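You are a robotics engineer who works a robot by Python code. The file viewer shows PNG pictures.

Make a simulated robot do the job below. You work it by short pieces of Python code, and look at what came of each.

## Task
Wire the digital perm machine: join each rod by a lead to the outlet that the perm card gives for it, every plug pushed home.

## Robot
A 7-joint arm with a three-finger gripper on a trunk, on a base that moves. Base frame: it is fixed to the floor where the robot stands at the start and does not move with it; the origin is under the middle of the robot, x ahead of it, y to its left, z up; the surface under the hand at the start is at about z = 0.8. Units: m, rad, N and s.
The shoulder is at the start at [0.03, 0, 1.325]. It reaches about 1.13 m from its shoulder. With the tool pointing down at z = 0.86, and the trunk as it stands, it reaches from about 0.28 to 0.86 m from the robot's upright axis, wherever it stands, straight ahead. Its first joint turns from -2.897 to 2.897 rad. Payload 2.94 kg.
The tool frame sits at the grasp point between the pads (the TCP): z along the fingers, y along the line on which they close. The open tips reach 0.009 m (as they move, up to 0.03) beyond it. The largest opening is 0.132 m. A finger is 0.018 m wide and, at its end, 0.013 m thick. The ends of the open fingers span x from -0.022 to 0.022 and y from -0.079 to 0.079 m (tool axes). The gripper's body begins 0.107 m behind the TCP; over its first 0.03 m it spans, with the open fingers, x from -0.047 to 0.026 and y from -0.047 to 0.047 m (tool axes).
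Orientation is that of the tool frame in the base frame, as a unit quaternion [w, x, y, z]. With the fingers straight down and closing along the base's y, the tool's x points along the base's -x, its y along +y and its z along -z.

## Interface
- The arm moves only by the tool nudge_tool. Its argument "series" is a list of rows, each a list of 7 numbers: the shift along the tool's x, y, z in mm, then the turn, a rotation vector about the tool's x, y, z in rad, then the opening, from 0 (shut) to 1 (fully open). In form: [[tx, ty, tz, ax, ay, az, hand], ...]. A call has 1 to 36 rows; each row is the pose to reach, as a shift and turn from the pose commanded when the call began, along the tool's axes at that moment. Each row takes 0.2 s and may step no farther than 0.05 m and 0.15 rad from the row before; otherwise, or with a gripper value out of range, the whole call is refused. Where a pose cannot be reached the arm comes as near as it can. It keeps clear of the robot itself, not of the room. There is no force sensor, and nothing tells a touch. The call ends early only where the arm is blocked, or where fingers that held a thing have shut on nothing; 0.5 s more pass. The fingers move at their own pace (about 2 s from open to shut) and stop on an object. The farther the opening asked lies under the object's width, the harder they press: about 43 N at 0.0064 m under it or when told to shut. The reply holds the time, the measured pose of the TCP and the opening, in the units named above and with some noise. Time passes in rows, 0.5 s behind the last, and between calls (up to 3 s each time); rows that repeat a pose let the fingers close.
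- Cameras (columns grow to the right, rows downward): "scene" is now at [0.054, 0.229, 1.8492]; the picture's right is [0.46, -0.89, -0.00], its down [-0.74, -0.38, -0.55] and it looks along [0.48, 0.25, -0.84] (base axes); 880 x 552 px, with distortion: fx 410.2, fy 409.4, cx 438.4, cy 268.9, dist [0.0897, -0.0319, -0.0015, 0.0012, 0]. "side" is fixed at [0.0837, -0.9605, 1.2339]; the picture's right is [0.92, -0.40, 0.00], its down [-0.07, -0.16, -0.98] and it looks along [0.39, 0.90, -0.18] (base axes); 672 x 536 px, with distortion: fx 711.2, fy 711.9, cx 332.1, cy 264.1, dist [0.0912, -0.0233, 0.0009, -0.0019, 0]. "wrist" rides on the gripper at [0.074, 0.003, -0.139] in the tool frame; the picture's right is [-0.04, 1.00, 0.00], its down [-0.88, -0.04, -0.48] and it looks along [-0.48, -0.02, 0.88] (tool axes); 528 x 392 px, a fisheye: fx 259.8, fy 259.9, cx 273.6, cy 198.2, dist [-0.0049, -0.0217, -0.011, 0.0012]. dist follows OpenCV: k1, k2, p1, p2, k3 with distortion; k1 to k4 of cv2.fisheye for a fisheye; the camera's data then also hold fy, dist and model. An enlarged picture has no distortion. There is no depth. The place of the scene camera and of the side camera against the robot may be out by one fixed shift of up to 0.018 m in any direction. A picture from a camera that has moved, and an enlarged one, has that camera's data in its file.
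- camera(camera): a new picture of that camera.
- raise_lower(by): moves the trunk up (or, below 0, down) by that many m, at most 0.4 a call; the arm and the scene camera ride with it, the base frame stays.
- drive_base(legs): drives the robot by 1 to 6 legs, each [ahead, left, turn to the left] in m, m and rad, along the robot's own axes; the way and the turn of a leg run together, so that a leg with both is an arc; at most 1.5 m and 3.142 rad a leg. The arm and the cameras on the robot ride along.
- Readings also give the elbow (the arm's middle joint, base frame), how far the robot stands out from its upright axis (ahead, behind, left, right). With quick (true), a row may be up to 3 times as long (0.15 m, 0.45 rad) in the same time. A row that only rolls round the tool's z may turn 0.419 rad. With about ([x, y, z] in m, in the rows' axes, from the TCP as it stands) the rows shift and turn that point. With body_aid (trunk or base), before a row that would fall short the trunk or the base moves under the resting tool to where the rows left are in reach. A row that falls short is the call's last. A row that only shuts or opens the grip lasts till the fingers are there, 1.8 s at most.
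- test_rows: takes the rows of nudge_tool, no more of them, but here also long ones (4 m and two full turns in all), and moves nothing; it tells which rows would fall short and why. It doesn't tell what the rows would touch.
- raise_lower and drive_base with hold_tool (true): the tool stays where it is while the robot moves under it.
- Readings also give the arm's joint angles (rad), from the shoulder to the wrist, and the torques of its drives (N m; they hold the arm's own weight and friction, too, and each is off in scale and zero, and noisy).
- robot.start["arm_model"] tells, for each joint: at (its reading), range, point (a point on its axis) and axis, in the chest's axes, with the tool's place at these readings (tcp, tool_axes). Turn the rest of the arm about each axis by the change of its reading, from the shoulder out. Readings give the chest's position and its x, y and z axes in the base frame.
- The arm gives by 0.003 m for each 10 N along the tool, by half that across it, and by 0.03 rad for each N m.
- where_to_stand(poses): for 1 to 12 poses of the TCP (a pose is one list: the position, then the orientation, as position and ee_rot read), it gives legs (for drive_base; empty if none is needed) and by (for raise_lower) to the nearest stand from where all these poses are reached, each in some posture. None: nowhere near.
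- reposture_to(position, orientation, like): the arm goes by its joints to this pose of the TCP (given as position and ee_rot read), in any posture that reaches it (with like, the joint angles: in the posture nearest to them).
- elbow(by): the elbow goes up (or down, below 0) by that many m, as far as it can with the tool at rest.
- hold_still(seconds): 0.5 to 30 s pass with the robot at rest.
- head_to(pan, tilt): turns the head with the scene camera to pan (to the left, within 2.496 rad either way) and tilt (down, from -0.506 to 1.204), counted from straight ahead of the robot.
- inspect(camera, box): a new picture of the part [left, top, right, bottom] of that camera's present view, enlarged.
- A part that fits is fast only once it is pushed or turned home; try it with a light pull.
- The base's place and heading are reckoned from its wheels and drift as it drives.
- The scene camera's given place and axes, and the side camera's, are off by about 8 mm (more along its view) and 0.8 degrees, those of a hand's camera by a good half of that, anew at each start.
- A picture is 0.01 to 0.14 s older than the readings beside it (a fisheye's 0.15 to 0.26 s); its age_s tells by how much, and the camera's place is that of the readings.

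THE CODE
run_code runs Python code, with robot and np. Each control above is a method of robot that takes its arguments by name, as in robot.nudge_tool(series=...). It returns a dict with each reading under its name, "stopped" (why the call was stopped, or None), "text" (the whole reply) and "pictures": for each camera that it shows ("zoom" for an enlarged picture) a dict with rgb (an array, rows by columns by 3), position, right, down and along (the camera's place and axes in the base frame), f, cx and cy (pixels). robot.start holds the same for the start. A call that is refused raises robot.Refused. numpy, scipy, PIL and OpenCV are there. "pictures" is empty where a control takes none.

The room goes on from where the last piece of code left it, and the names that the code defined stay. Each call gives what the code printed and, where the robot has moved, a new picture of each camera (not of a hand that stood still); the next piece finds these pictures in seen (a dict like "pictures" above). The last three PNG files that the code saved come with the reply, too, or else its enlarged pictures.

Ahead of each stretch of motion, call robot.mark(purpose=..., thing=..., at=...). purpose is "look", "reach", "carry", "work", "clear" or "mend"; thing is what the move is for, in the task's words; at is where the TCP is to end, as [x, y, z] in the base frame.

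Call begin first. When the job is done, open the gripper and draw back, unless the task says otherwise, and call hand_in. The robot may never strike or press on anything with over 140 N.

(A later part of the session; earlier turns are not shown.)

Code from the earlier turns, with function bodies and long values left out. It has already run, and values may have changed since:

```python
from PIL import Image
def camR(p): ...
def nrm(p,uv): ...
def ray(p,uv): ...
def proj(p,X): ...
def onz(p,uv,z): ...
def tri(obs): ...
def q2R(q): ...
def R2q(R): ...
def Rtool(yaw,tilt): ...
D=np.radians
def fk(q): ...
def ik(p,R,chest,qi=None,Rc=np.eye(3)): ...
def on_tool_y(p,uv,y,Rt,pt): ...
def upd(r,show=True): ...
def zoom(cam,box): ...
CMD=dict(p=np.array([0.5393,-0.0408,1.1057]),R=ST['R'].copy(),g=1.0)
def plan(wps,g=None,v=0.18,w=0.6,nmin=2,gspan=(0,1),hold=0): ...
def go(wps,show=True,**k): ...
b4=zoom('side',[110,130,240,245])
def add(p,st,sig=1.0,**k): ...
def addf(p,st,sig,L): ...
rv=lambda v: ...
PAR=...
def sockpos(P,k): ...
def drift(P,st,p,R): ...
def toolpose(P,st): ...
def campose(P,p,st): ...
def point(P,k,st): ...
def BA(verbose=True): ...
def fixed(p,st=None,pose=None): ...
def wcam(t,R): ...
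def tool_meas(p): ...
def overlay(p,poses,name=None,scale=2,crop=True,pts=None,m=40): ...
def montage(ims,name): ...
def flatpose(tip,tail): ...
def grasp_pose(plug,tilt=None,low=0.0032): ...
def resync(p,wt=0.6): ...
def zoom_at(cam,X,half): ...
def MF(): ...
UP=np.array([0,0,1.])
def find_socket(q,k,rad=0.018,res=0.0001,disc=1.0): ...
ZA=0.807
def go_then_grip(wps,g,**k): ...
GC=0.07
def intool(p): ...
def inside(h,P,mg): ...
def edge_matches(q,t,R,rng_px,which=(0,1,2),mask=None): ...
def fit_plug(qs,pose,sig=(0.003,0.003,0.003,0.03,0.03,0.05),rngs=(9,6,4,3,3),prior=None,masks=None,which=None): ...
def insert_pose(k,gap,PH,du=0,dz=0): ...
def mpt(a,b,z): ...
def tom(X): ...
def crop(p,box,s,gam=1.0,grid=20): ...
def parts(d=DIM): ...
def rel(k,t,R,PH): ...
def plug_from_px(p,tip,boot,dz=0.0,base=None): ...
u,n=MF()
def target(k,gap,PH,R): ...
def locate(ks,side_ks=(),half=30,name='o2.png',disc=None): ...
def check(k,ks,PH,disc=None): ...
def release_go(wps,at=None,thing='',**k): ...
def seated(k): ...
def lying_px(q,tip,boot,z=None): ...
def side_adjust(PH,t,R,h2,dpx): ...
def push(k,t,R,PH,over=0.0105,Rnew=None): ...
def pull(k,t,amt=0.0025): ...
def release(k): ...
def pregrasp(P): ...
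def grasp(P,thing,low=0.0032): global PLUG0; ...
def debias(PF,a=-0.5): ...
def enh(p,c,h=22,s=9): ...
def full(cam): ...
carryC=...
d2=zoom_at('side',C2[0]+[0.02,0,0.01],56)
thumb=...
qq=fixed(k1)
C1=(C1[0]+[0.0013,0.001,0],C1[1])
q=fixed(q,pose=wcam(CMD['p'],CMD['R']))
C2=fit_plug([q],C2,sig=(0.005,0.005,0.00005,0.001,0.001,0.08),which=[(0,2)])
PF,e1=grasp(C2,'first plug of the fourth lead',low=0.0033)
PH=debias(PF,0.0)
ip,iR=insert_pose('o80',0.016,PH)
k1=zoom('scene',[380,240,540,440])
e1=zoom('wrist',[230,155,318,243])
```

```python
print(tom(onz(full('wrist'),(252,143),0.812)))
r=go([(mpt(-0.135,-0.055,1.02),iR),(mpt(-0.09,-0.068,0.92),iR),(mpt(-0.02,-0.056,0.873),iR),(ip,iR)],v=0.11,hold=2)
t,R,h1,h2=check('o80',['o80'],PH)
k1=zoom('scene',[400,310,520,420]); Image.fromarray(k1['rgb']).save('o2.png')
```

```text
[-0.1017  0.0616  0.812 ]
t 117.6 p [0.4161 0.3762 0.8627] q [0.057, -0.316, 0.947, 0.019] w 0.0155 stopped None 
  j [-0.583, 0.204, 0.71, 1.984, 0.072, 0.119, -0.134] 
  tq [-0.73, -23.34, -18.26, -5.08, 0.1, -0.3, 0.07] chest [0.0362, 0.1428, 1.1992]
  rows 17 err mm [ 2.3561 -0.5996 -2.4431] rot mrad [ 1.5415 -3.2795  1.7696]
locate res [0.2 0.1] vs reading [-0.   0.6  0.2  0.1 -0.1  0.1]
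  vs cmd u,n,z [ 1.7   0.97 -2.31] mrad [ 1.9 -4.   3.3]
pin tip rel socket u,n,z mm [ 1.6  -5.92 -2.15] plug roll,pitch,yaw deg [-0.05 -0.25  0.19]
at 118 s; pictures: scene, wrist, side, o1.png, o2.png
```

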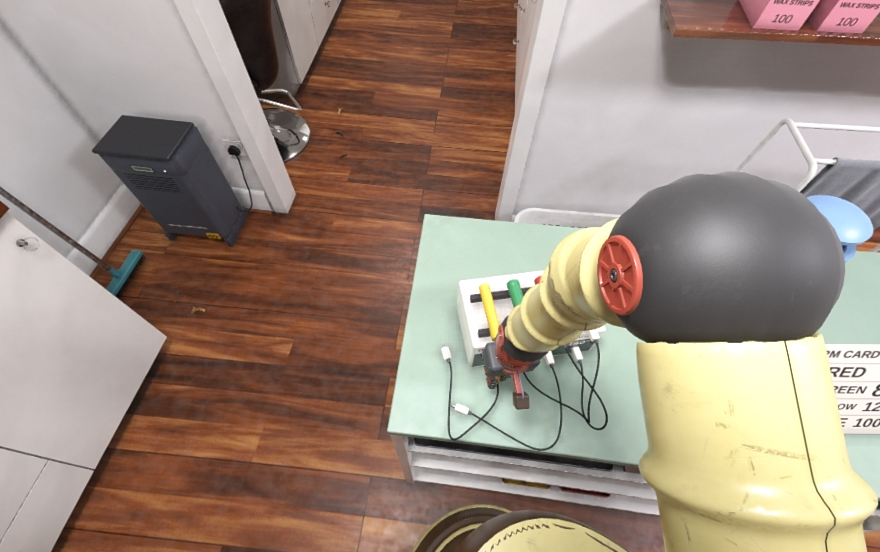

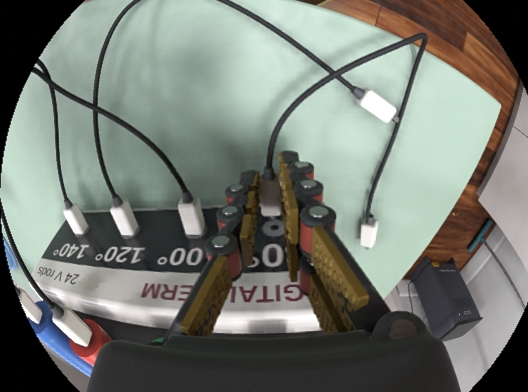

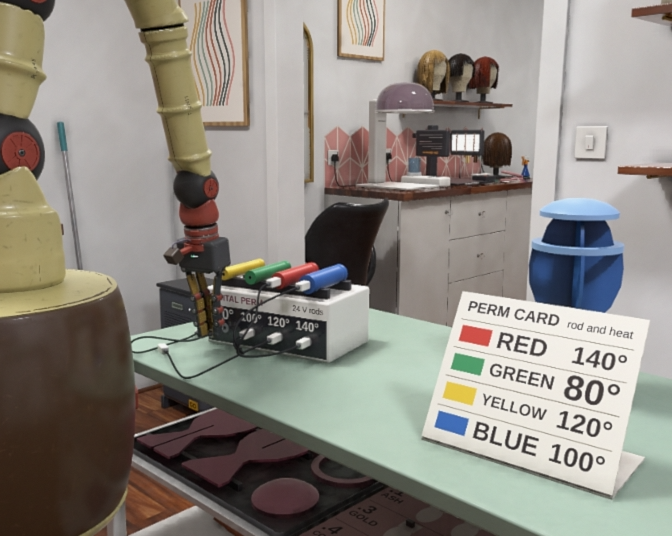

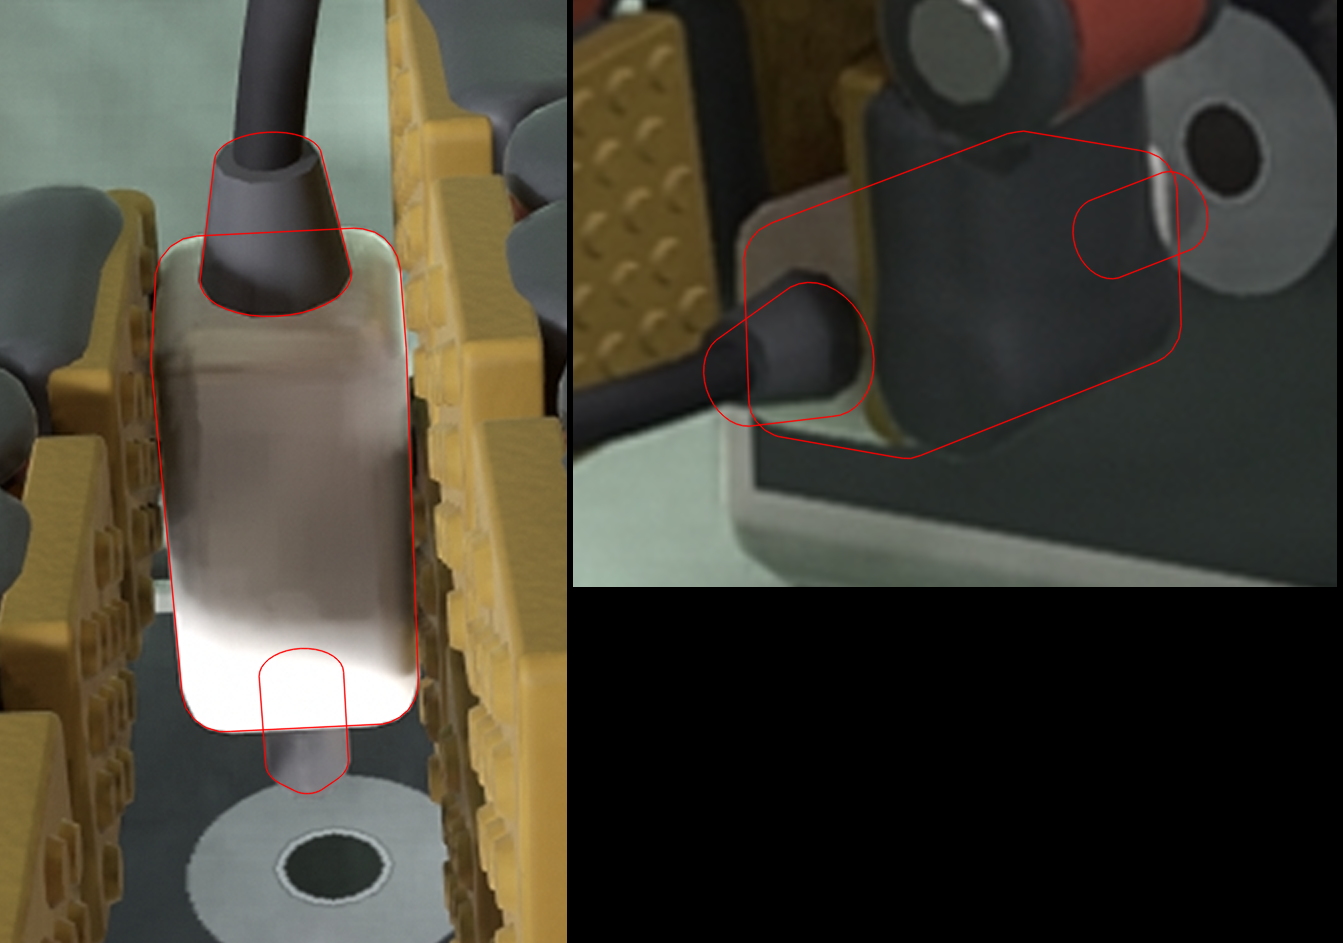

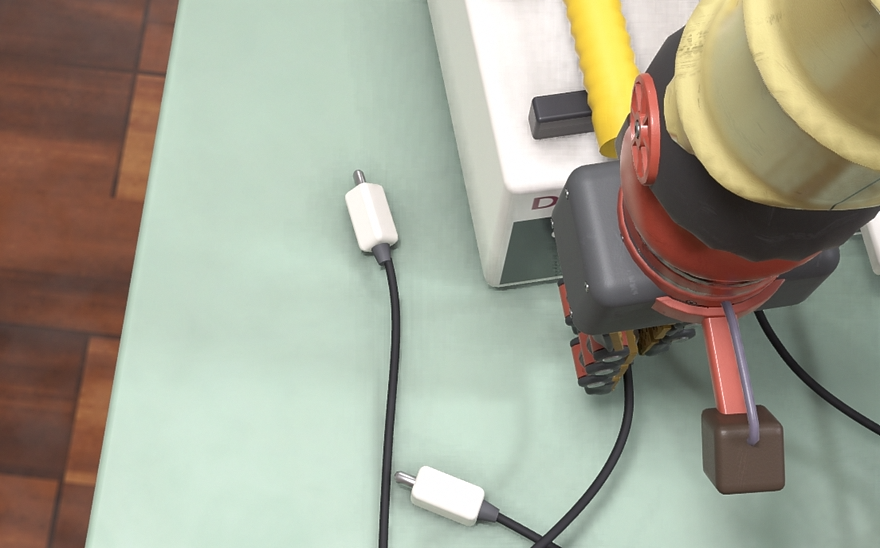

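```python
PH2=side_adjust(PH,t,R,h2,(-9/5,-13/5)); dd=PH2[0]-PH[0]; t=t+R@dd*0.7; PH=(PH[0]+0.3*dd,PH[1]); rel('o80',t,R,PH)
r=push('o80',t,R,PH)
t,R=tool_meas(zoom('wrist',[230,155,318,243]))
def check2(k,PH):
    h1=zoom('wrist',[230,155,318,243]); t,R=tool_meas(h1); rel(k,t,R,PH); h2=zoom_at('side',sockpos(PAR,k)-n*0.015,56)
    montage([overlay(intool(h1),[PH],scale=2,m=150),overlay(fixed(h2),[seated(k)],scale=5,m=130)],'o1.png'); return t,R
t,R=check2('o80',PH)
```

```text
along ray mm -1.365962535227211 left px [-0.024   0.0163]
pin tip rel socket u,n,z mm [ 1.57 -6.74 -1.06] plug roll,pitch,yaw deg [-0.05 -0.25  0.19]
t 120.4 p [0.428  0.3868 0.8637] q [0.049, -0.314, 0.948, 0.015] w 0.0155 stopped None 
  j [-0.593, 0.246, 0.681, 1.936, 0.016, 0.175, -0.061] 
  tq [-2.57, -28.89, -27.23, -16.7, 0.32, -5.63, 0.01] chest [0.0344, 0.1406, 1.1988]
  rows 10 err mm [-7.1412 -5.8584 -0.9535] rot mrad [-12.8097  13.5484  -6.154 ]
pin tip rel socket u,n,z mm [ 0.44  9.87 -1.27] plug roll,pitch,yaw deg [-0.19  0.76 -0.15]
at 120 s; pictures: scene, wrist, side, o1.png
```

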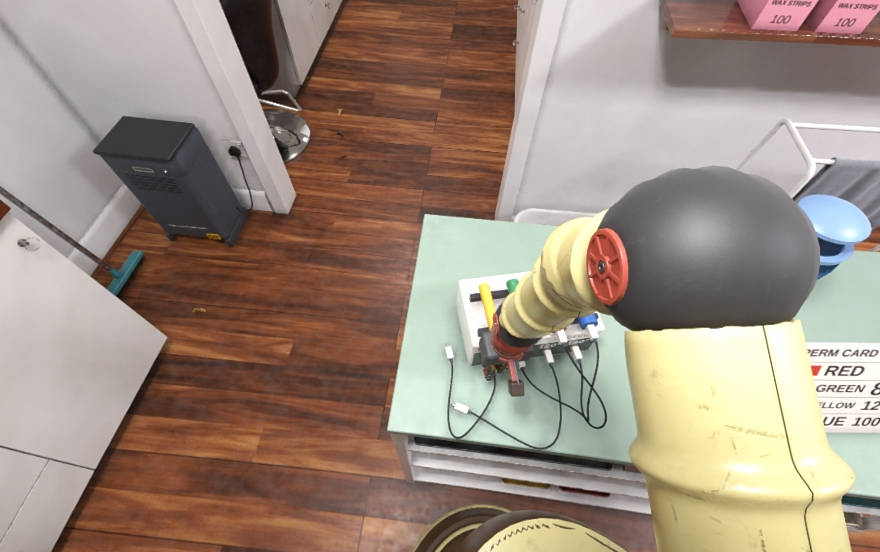

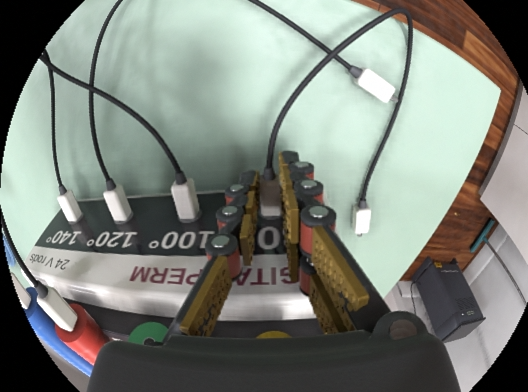

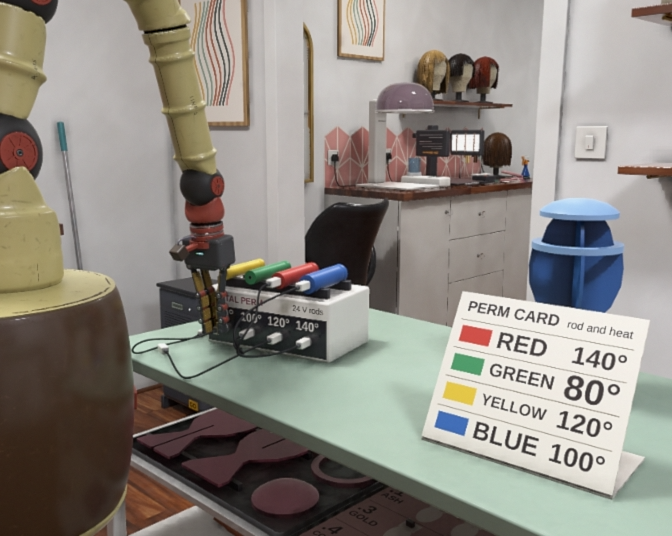

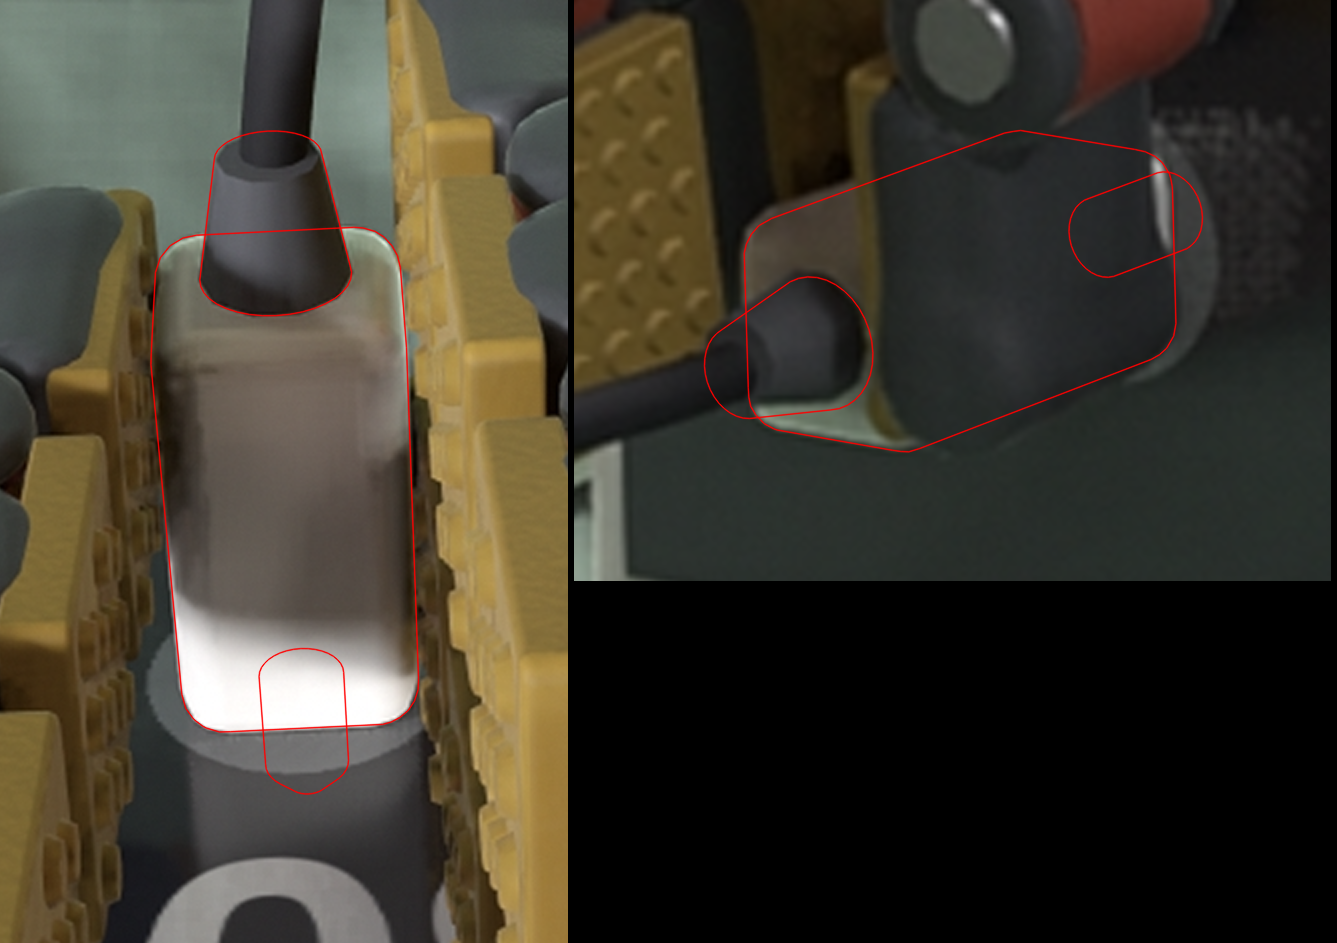

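```python
r=pull('o80',t,0.003)
t,R=check2('o80',PH)
k1=zoom('scene',[415,322,505,378]); k2=zoom('wrist',[325,180,400,255]); montage([k1['rgb'],k2['rgb']],'o2.png')
```

```text
t 121.5 p [0.4274 0.3862 0.8639] q [0.057, -0.314, 0.948, 0.018] w 0.0155 stopped None 
  j [-0.593, 0.229, 0.691, 1.957, 0.017, 0.143, -0.063] 
  tq [-1.68, -25.66, -17.71, -3.45, 0.18, 0.83, 0.03] chest [0.0374, 0.144, 1.1976]
  rows 4 err mm [ 2.005   0.8279 -0.7535] rot mrad [-2.0614  0.3022 -6.1122]
pin tip rel socket u,n,z mm [-0.09  9.77 -1.36] plug roll,pitch,yaw deg [-0.2  -0.2  -0.18]
at 122 s; pictures: scene, wrist, side, o1.png, o2.png
```

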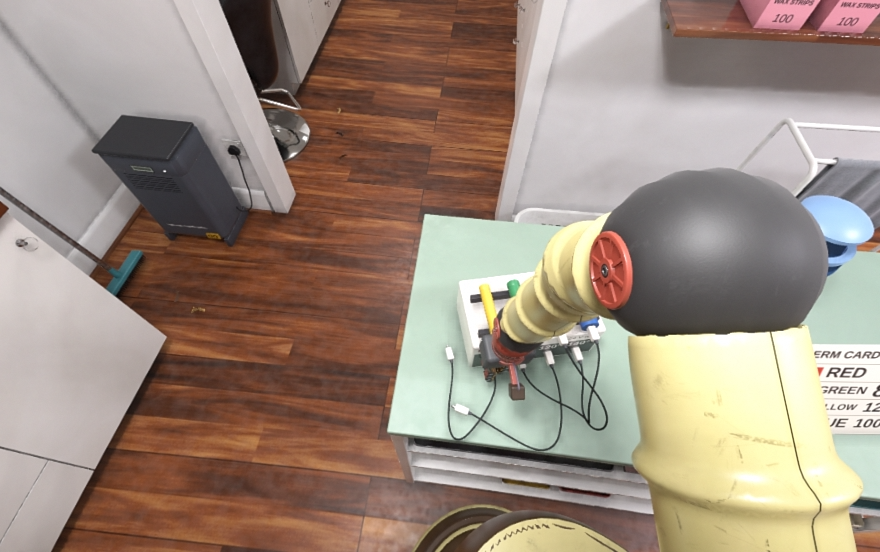

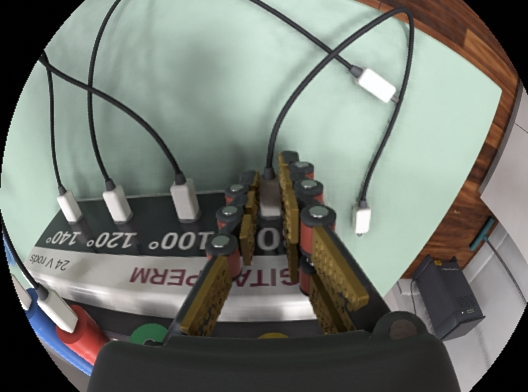

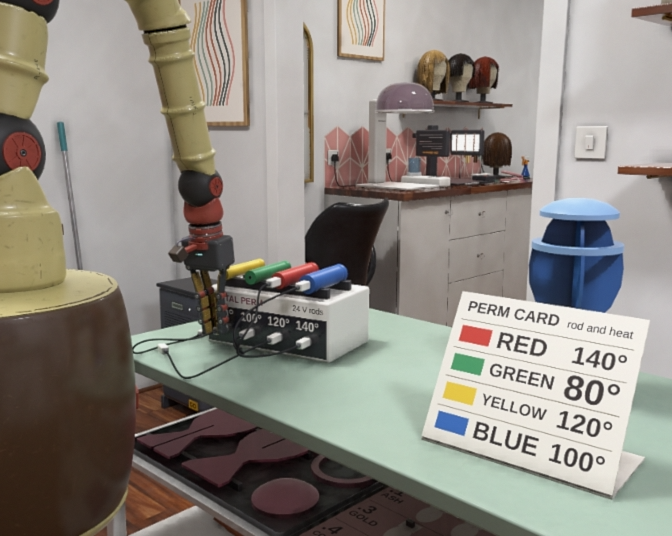

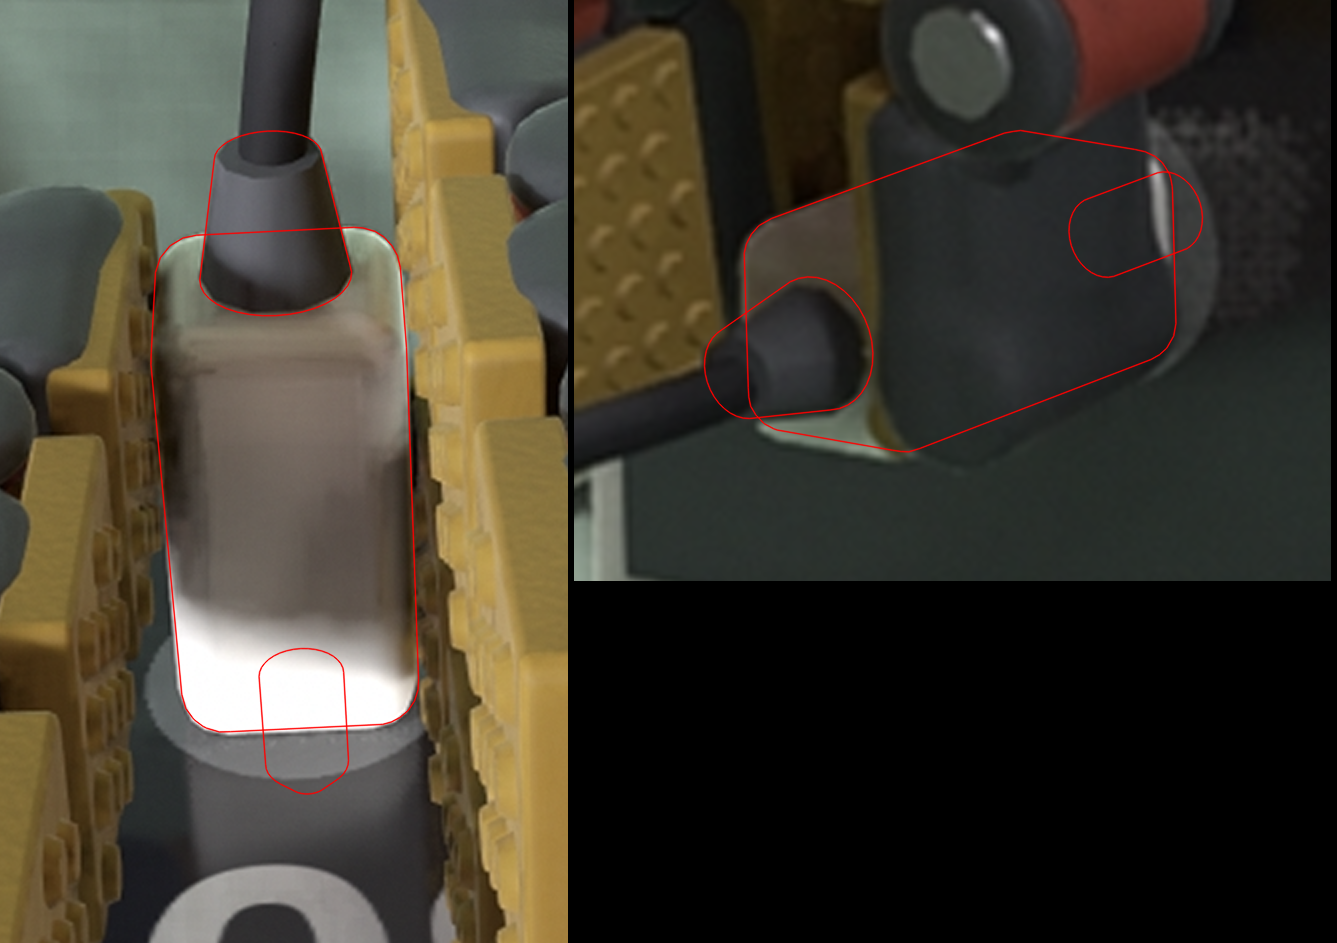

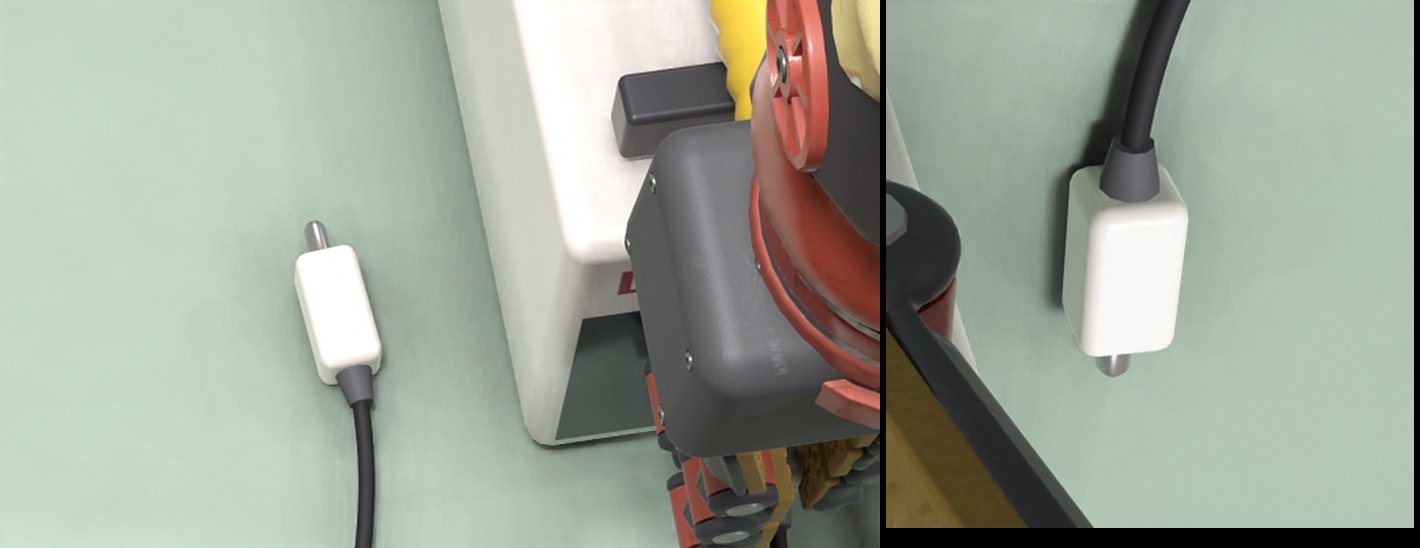

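```python
q=fixed(k1); C1=flatpose(onz(q,(313,222),ZA),onz(q,(361,402),ZA)); print(tom(C1[0]))
C1=fit_plug([fixed(k2)],C1,sig=(0.005,0.005,0.00005,0.001,0.001,0.08),which=[(0,2)],rngs=(20,14,9,5,3,3)); print(tom(C1[0]),np.degrees(np.arctan2(C1[1][1,0],C1[1][0,0])))
print('wall',tom(onz(q,(527,425),0.803)),tom(onz(q,(440,10),0.803)))
q4=fixed(b4,2); t4,R4=toolpose(PAR,2)
def on_tool_x(p,uv,x):
    o,d=ray(p,uv); o=R4.T@(o-t4); d=R4.T@d; return o+d*(x-o[0])/d[0]
for uv,x in [((375,470),.007),((394,415),.0105),((400,356),.0105),((406,297),.0105),((399,270),.007),((405,215),.007),((409,180),.007),((427,163),.0105),((456,145),.024),((461,40),.024),((206,125),-.045)]: print(uv,on_tool_x(q4,uv,x))
gp,gR=grasp_pose(C1); print(tom(gp))
```

```text
[-0.0876  0.0553  0.807 ]
fit d(mm,deg) [-1.05 -0.12 -0.01] [0.   0.   0.46] med res px 0.41
[-0.0875  0.0542  0.807 ] 41.62041667709826
wall [-0.0463  0.0073  0.803 ] [-0.0465  0.1177  0.803 ]
(375, 470) [ 0.007  -0.0287  0.0247]
(394, 415) [ 0.0105 -0.0337 -0.0002]
(400, 356) [ 0.0105 -0.0343 -0.026 ]
(406, 297) [ 0.0105 -0.035  -0.0515]
(399, 270) [ 0.007  -0.0329 -0.0623]
(405, 215) [ 0.007  -0.0338 -0.0857]
(409, 180) [ 0.007  -0.0344 -0.1005]
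(427, 163) [ 0.0105 -0.0401 -0.1083]
(456, 145) [ 0.024  -0.0443 -0.1188]
(461, 40) [ 0.024  -0.0425 -0.1622]
(206, 125) [-0.045   0.0305 -0.1133]
[-0.0853  0.0276  0.8336]
at 122 s; pictures: none, as the robot has not moved
```

```python
def lean_grasp(P,roll=D(-2),off=0.001,low=0.003):
    gp,gR=grasp_pose(P,low=low); yaw=np.arctan2(P[1][1,0],P[1][0,0]); f=np.array([np.cos(yaw),np.sin(yaw),0]); l=np.cross(UP,f)
    P0=(gR.T@(P[0]-gp),gR.T@rv([0,0,yaw])); Q=rv(f*roll); return P[0]+Q@(gp-P[0])+l*off,Q@gR,P0
gp,gR,_=lean_grasp(C1)
for X in ([0.0105,-0.0315,0],[0.0105,-0.033,-0.0515],[0.007,-0.033,-0.085],[0.0105,-0.04,-0.108],[0.026,-0.047,-0.11]): print(tom(gp+gR@X))
release('o80')
robot.mark(purpose='reach',thing='free plug of the 80° lead',at=[float(x) for x in gp])
r=go([(mpt(-0.001,-0.038,0.90),CMD['R']),(mpt(-0.08,-0.04,0.91),gR),(mpt(-0.098,0.01,0.895),gR),(gp+[0,0,0.026]-u*0.002,gR)],v=0.11,hold=2,g=0.185,gspan=(0.3,0.6))
C1,q=pregrasp(C1)
h2=zoom_at('side',sockpos(PAR,'o80')-n*0.015,56); montage([overlay(fixed(h2),[seated('o80'),seated('o100')],scale=3,m=60)],'o2.png')
```

```text
[-0.0549  0.0197  0.8336]
[-0.0547  0.0134  0.8847]
[-0.0558  0.0127  0.9184]
[-0.0491  0.007   0.941 ]
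[-0.0408 -0.008   0.9413]
t 125.3 p [0.4169 0.491  0.8597] q [0.061, -0.351, 0.934, 0.004] w 0.0252 stopped None 
  j [-0.803, 0.318, 0.668, 1.796, -0.183, 0.244, 0.257] 
  tq [-0.52, -27.7, -19.7, -7.03, -0.04, -0.29, 0.15] chest [0.0367, 0.1444, 1.1988]
  rows 13 err mm [-0.9591 -0.0905 -0.0534] rot mrad [-3.6539  3.432  -9.7154]
meas-cmd mm [-0.6494  0.6009  0.341 ] mrad [-3.9872  2.8248 -9.1169]
fit d(mm,deg) [-0.19  0.39  0.  ] [ 0.   -0.01  0.  ] med res px 0.25
at 125 s; pictures: scene, wrist, side, o1.png, o2.png
```

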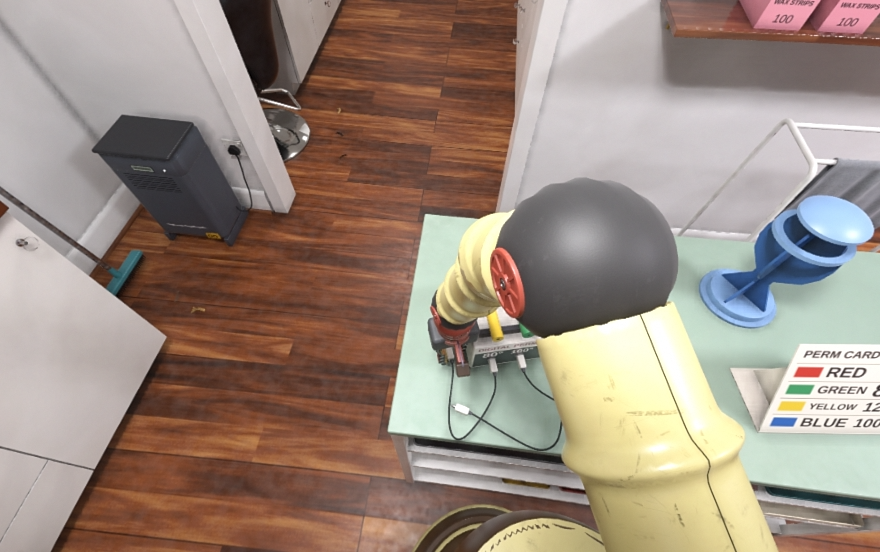

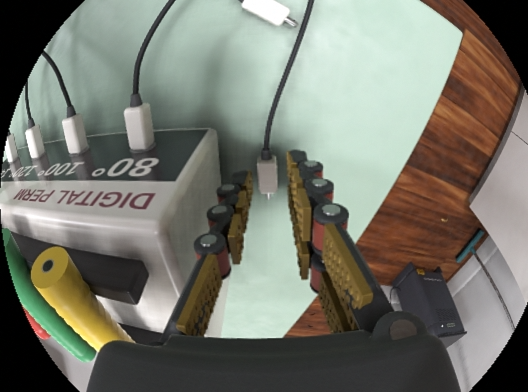

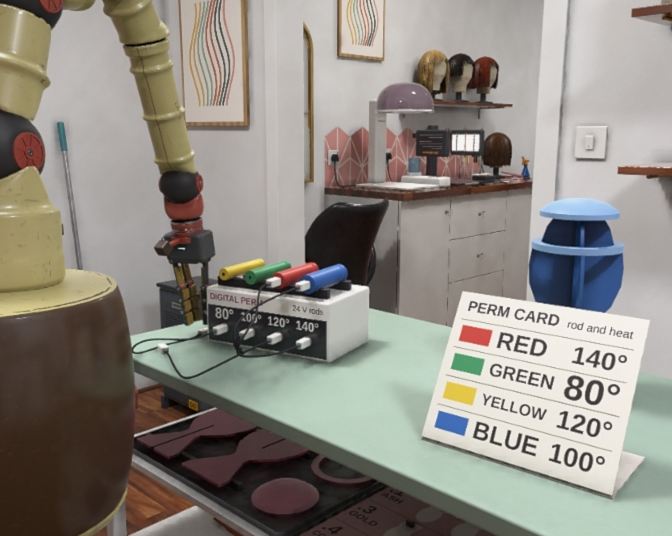

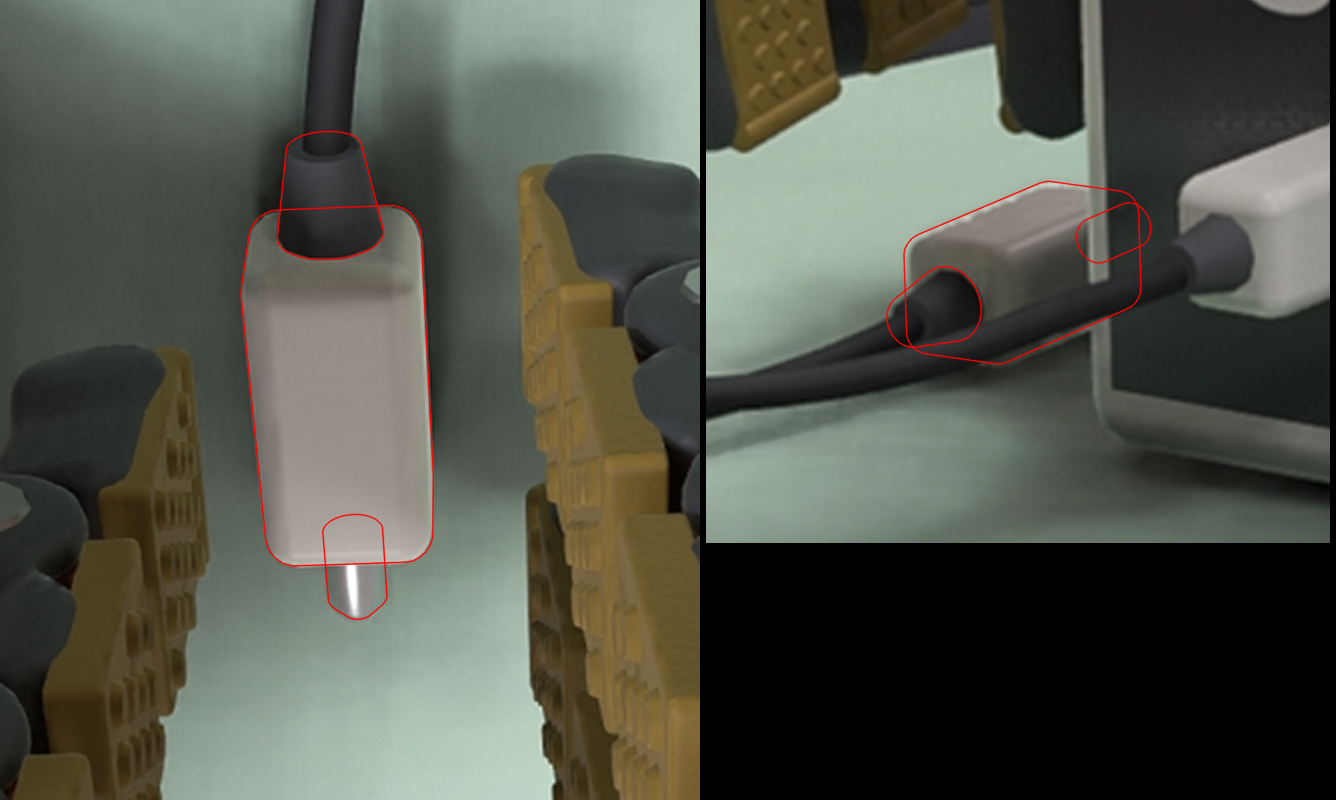

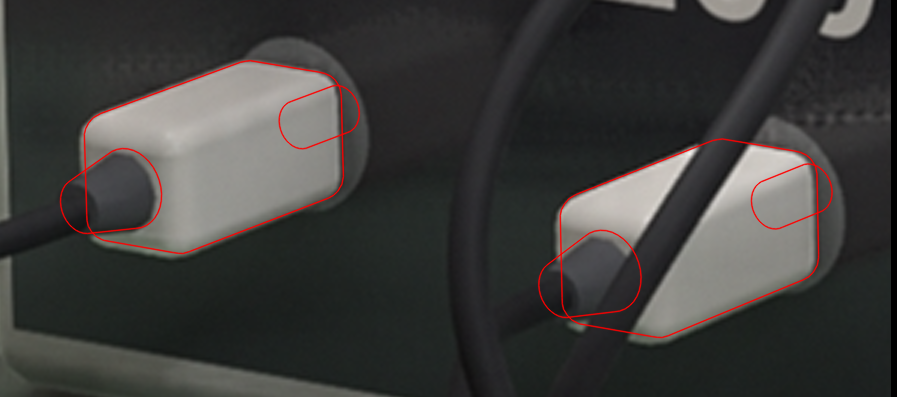

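```python
AHEAD=0.0229
gp,gR,PLUG0=lean_grasp(C1,off=0.0005)
robot.mark(purpose='reach',thing='free plug of the 80° lead',at=[float(x) for x in gp])
go_then_grip([(gp,gR)],GC,v=0.05)
e1=zoom('wrist',[230,155,318,243]); resync(e1,0.3)
PF=fit_plug([intool(e1)],PLUG0,sig=(0.002,0.002,0.0005,0.005,0.005,0.02),which=[(0,2)],rngs=(12,8,5,3,3))
montage([overlay(intool(e1),[PF],scale=2,crop=False)[:900,150:800]],'o1.png')
```

```text
t 128.0 p [0.419  0.4896 0.8337] q [0.063, -0.355, 0.933, 0.005] w 0.0153 stopped None 
  j [-0.798, 0.36, 0.702, 1.763, -0.229, 0.199, 0.29] 
  tq [-0.37, -29.1, -19.66, -6.25, -0.05, -0.26, 0.15] chest [0.037, 0.1446, 1.1988]
  err mm [-0.135   0.1875 -0.0562]
meas-cmd mm [ 0.3158 -0.5248 -0.0803] mrad [-2.7182  0.1185 -0.4372]
fit d(mm,deg) [ 0.83 -0.23 -0.15] [ 0.07 -0.19 -0.68] med res px 0.48
at 128 s; pictures: scene, wrist, side, o1.png
```

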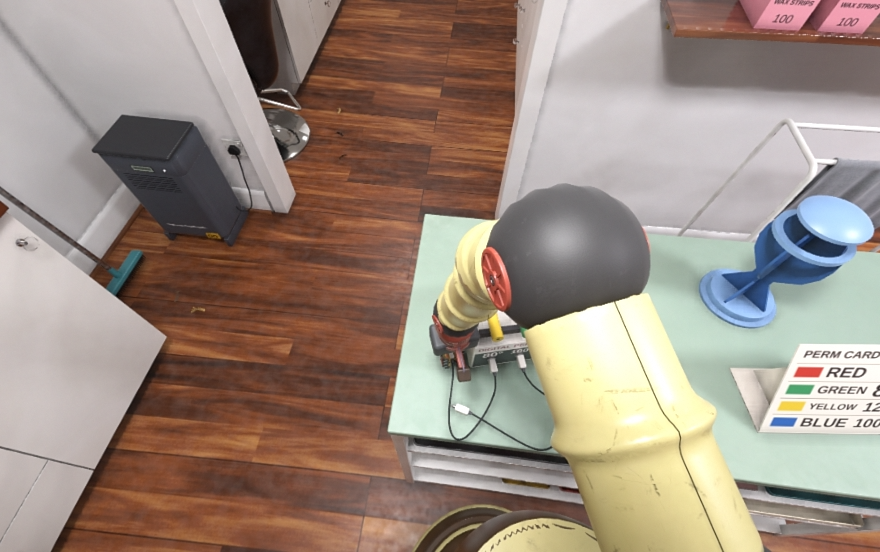

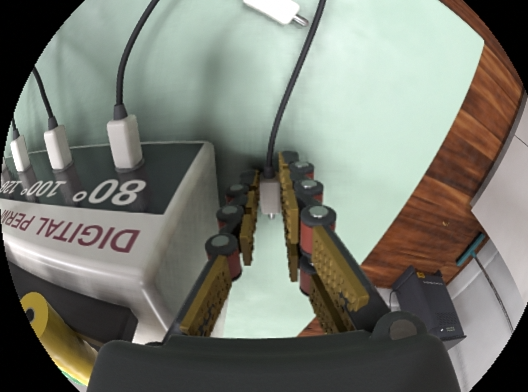

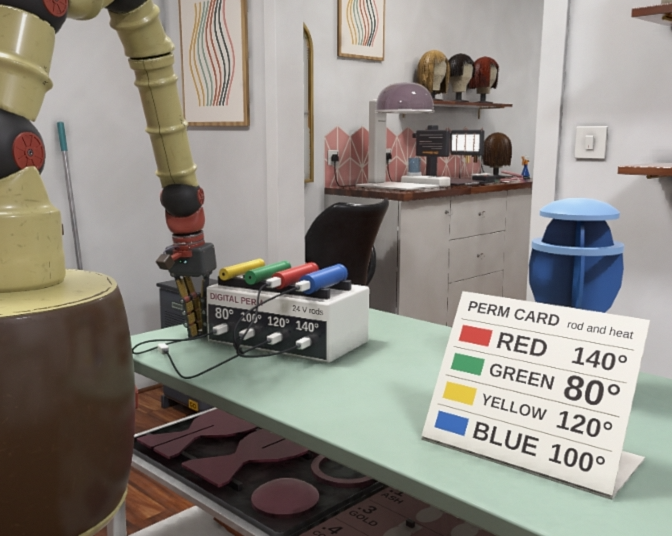

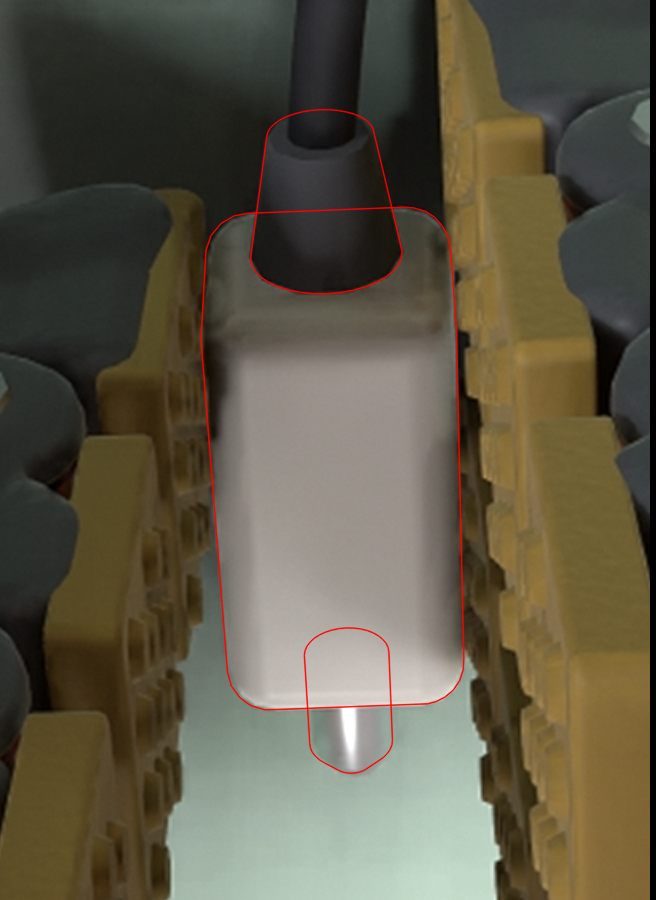

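```python
PH=debias(PF,0.0); ip,iR=insert_pose('G',0.016,PH)
robot.mark(purpose='carry',thing='plug to the green rod',at=[float(x) for x in ip])
r=go([(mpt(-0.10,0.005,0.88),CMD['R']),(mpt(-0.083,-0.05,0.95),iR),(mpt(0.02,-0.055,0.976),iR),(ip,iR)],v=0.13,hold=2)
t,R,h1,h2=check('G',['Y','G'],PH)
```

```text
t 131.2 p [0.4529 0.3258 0.9758] q [0.057, -0.32, 0.946, 0.018] w 0.0153 stopped None 
  j [-0.426, 0.002, 0.592, 2.042, 0.07, 0.384, -0.291] 
  tq [0.18, -20.67, -18.9, -8.76, 0.14, -0.18, 0.1] chest [0.0361, 0.1427, 1.1988]
  rows 15 err mm [-0.5904  0.4553 -0.0469] rot mrad [-0.5997 -1.2405 -1.6621]
locate res [-0.3  0.2  0.4 -0.3] vs reading [-0.   0.1 -0.3  0.   0.1 -0.2]
  vs cmd u,n,z [-0.62 -0.13  0.01] mrad [ 1.2 -2.2 -2. ]
pin tip rel socket u,n,z mm [-0.54 -7.06  0.1 ] plug roll,pitch,yaw deg [-0.02 -0.14 -0.12]
at 131 s; pictures: scene, wrist, side, o1.png
```

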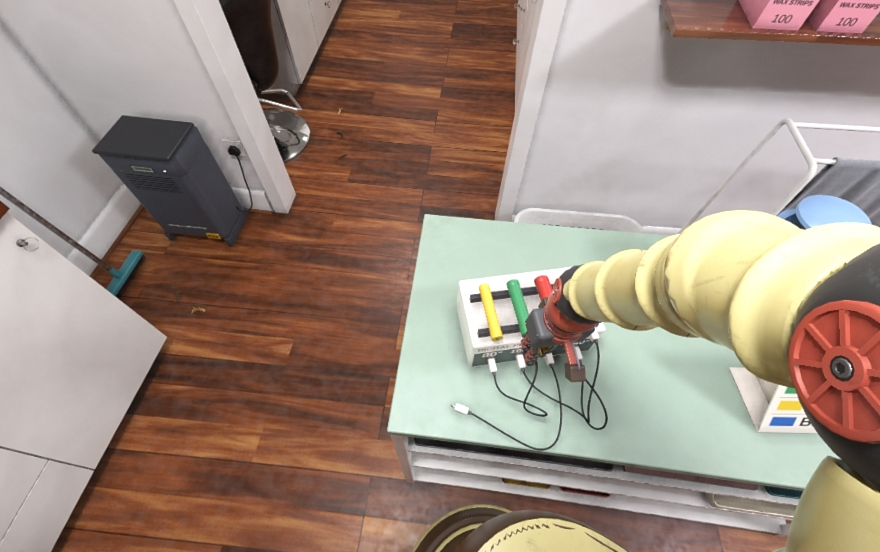

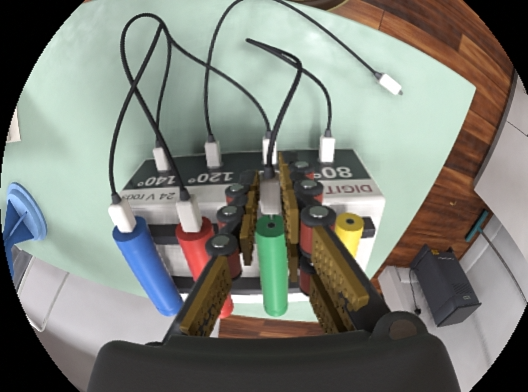

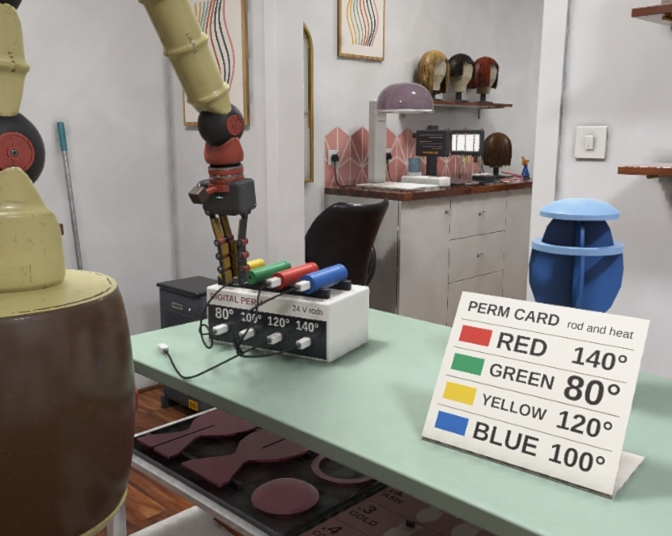

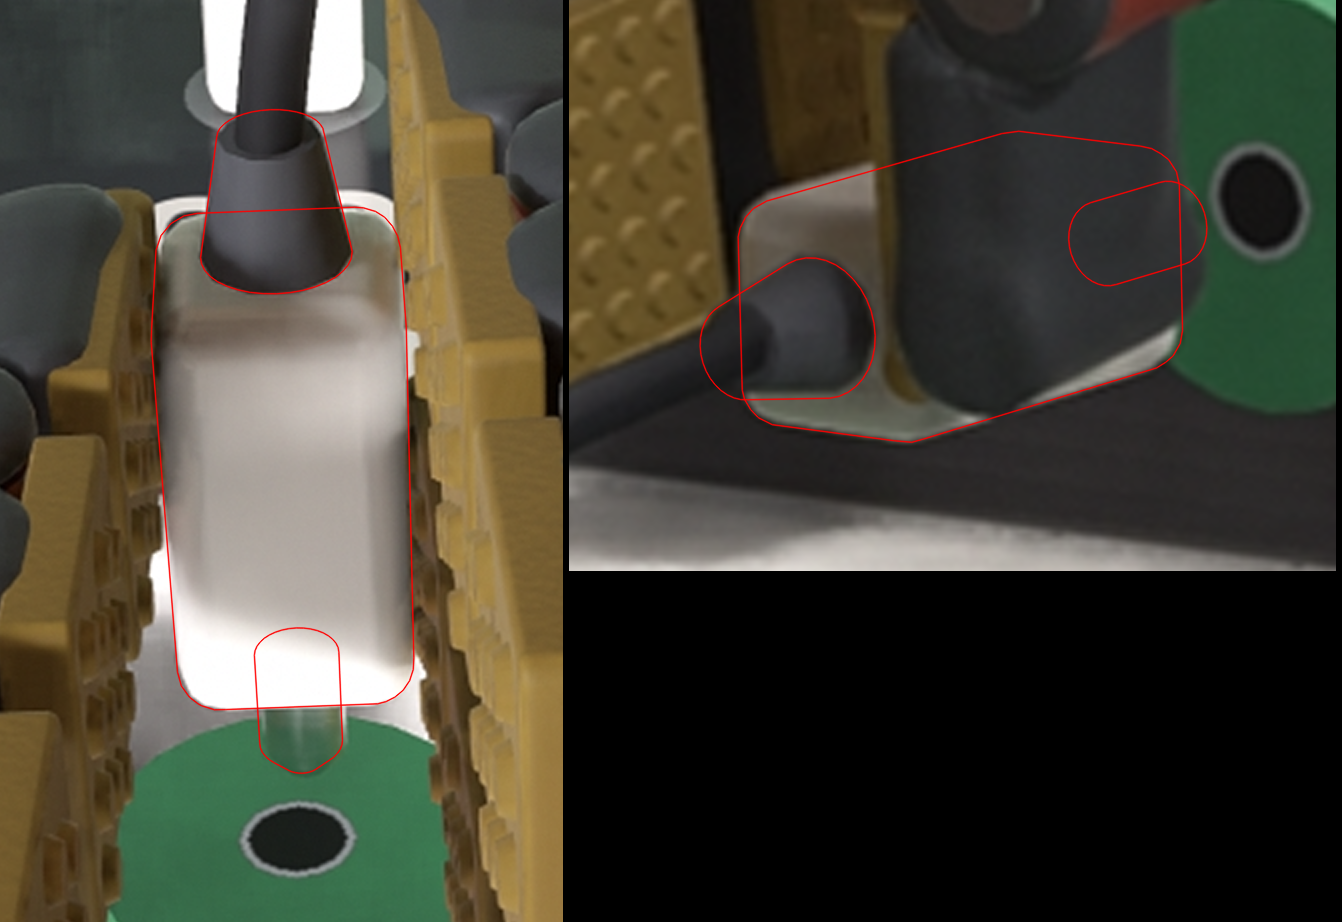

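```python
r=push('G',t,R,PH)
t,R=check2('G',PH)
```

```text
t 133.3 p [0.4678 0.3349 0.9759] q [0.049, -0.319, 0.946, 0.018] w 0.0153 stopped None 
  j [-0.433, 0.058, 0.578, 1.977, 0.063, 0.431, -0.274] 
  tq [-1.59, -24.23, -27.18, -20.33, 0.39, -6.62, 0.15] chest [0.0312, 0.1399, 1.1992]
  rows 10 err mm [-6.8109 -6.3401  0.1434] rot mrad [-6.7715 16.1569 -1.2206]
pin tip rel socket u,n,z mm [ 0.73  9.72 -0.63] plug roll,pitch,yaw deg [ 0.23  0.89 -0.13]
at 133 s; pictures: scene, wrist, side, o1.png
```

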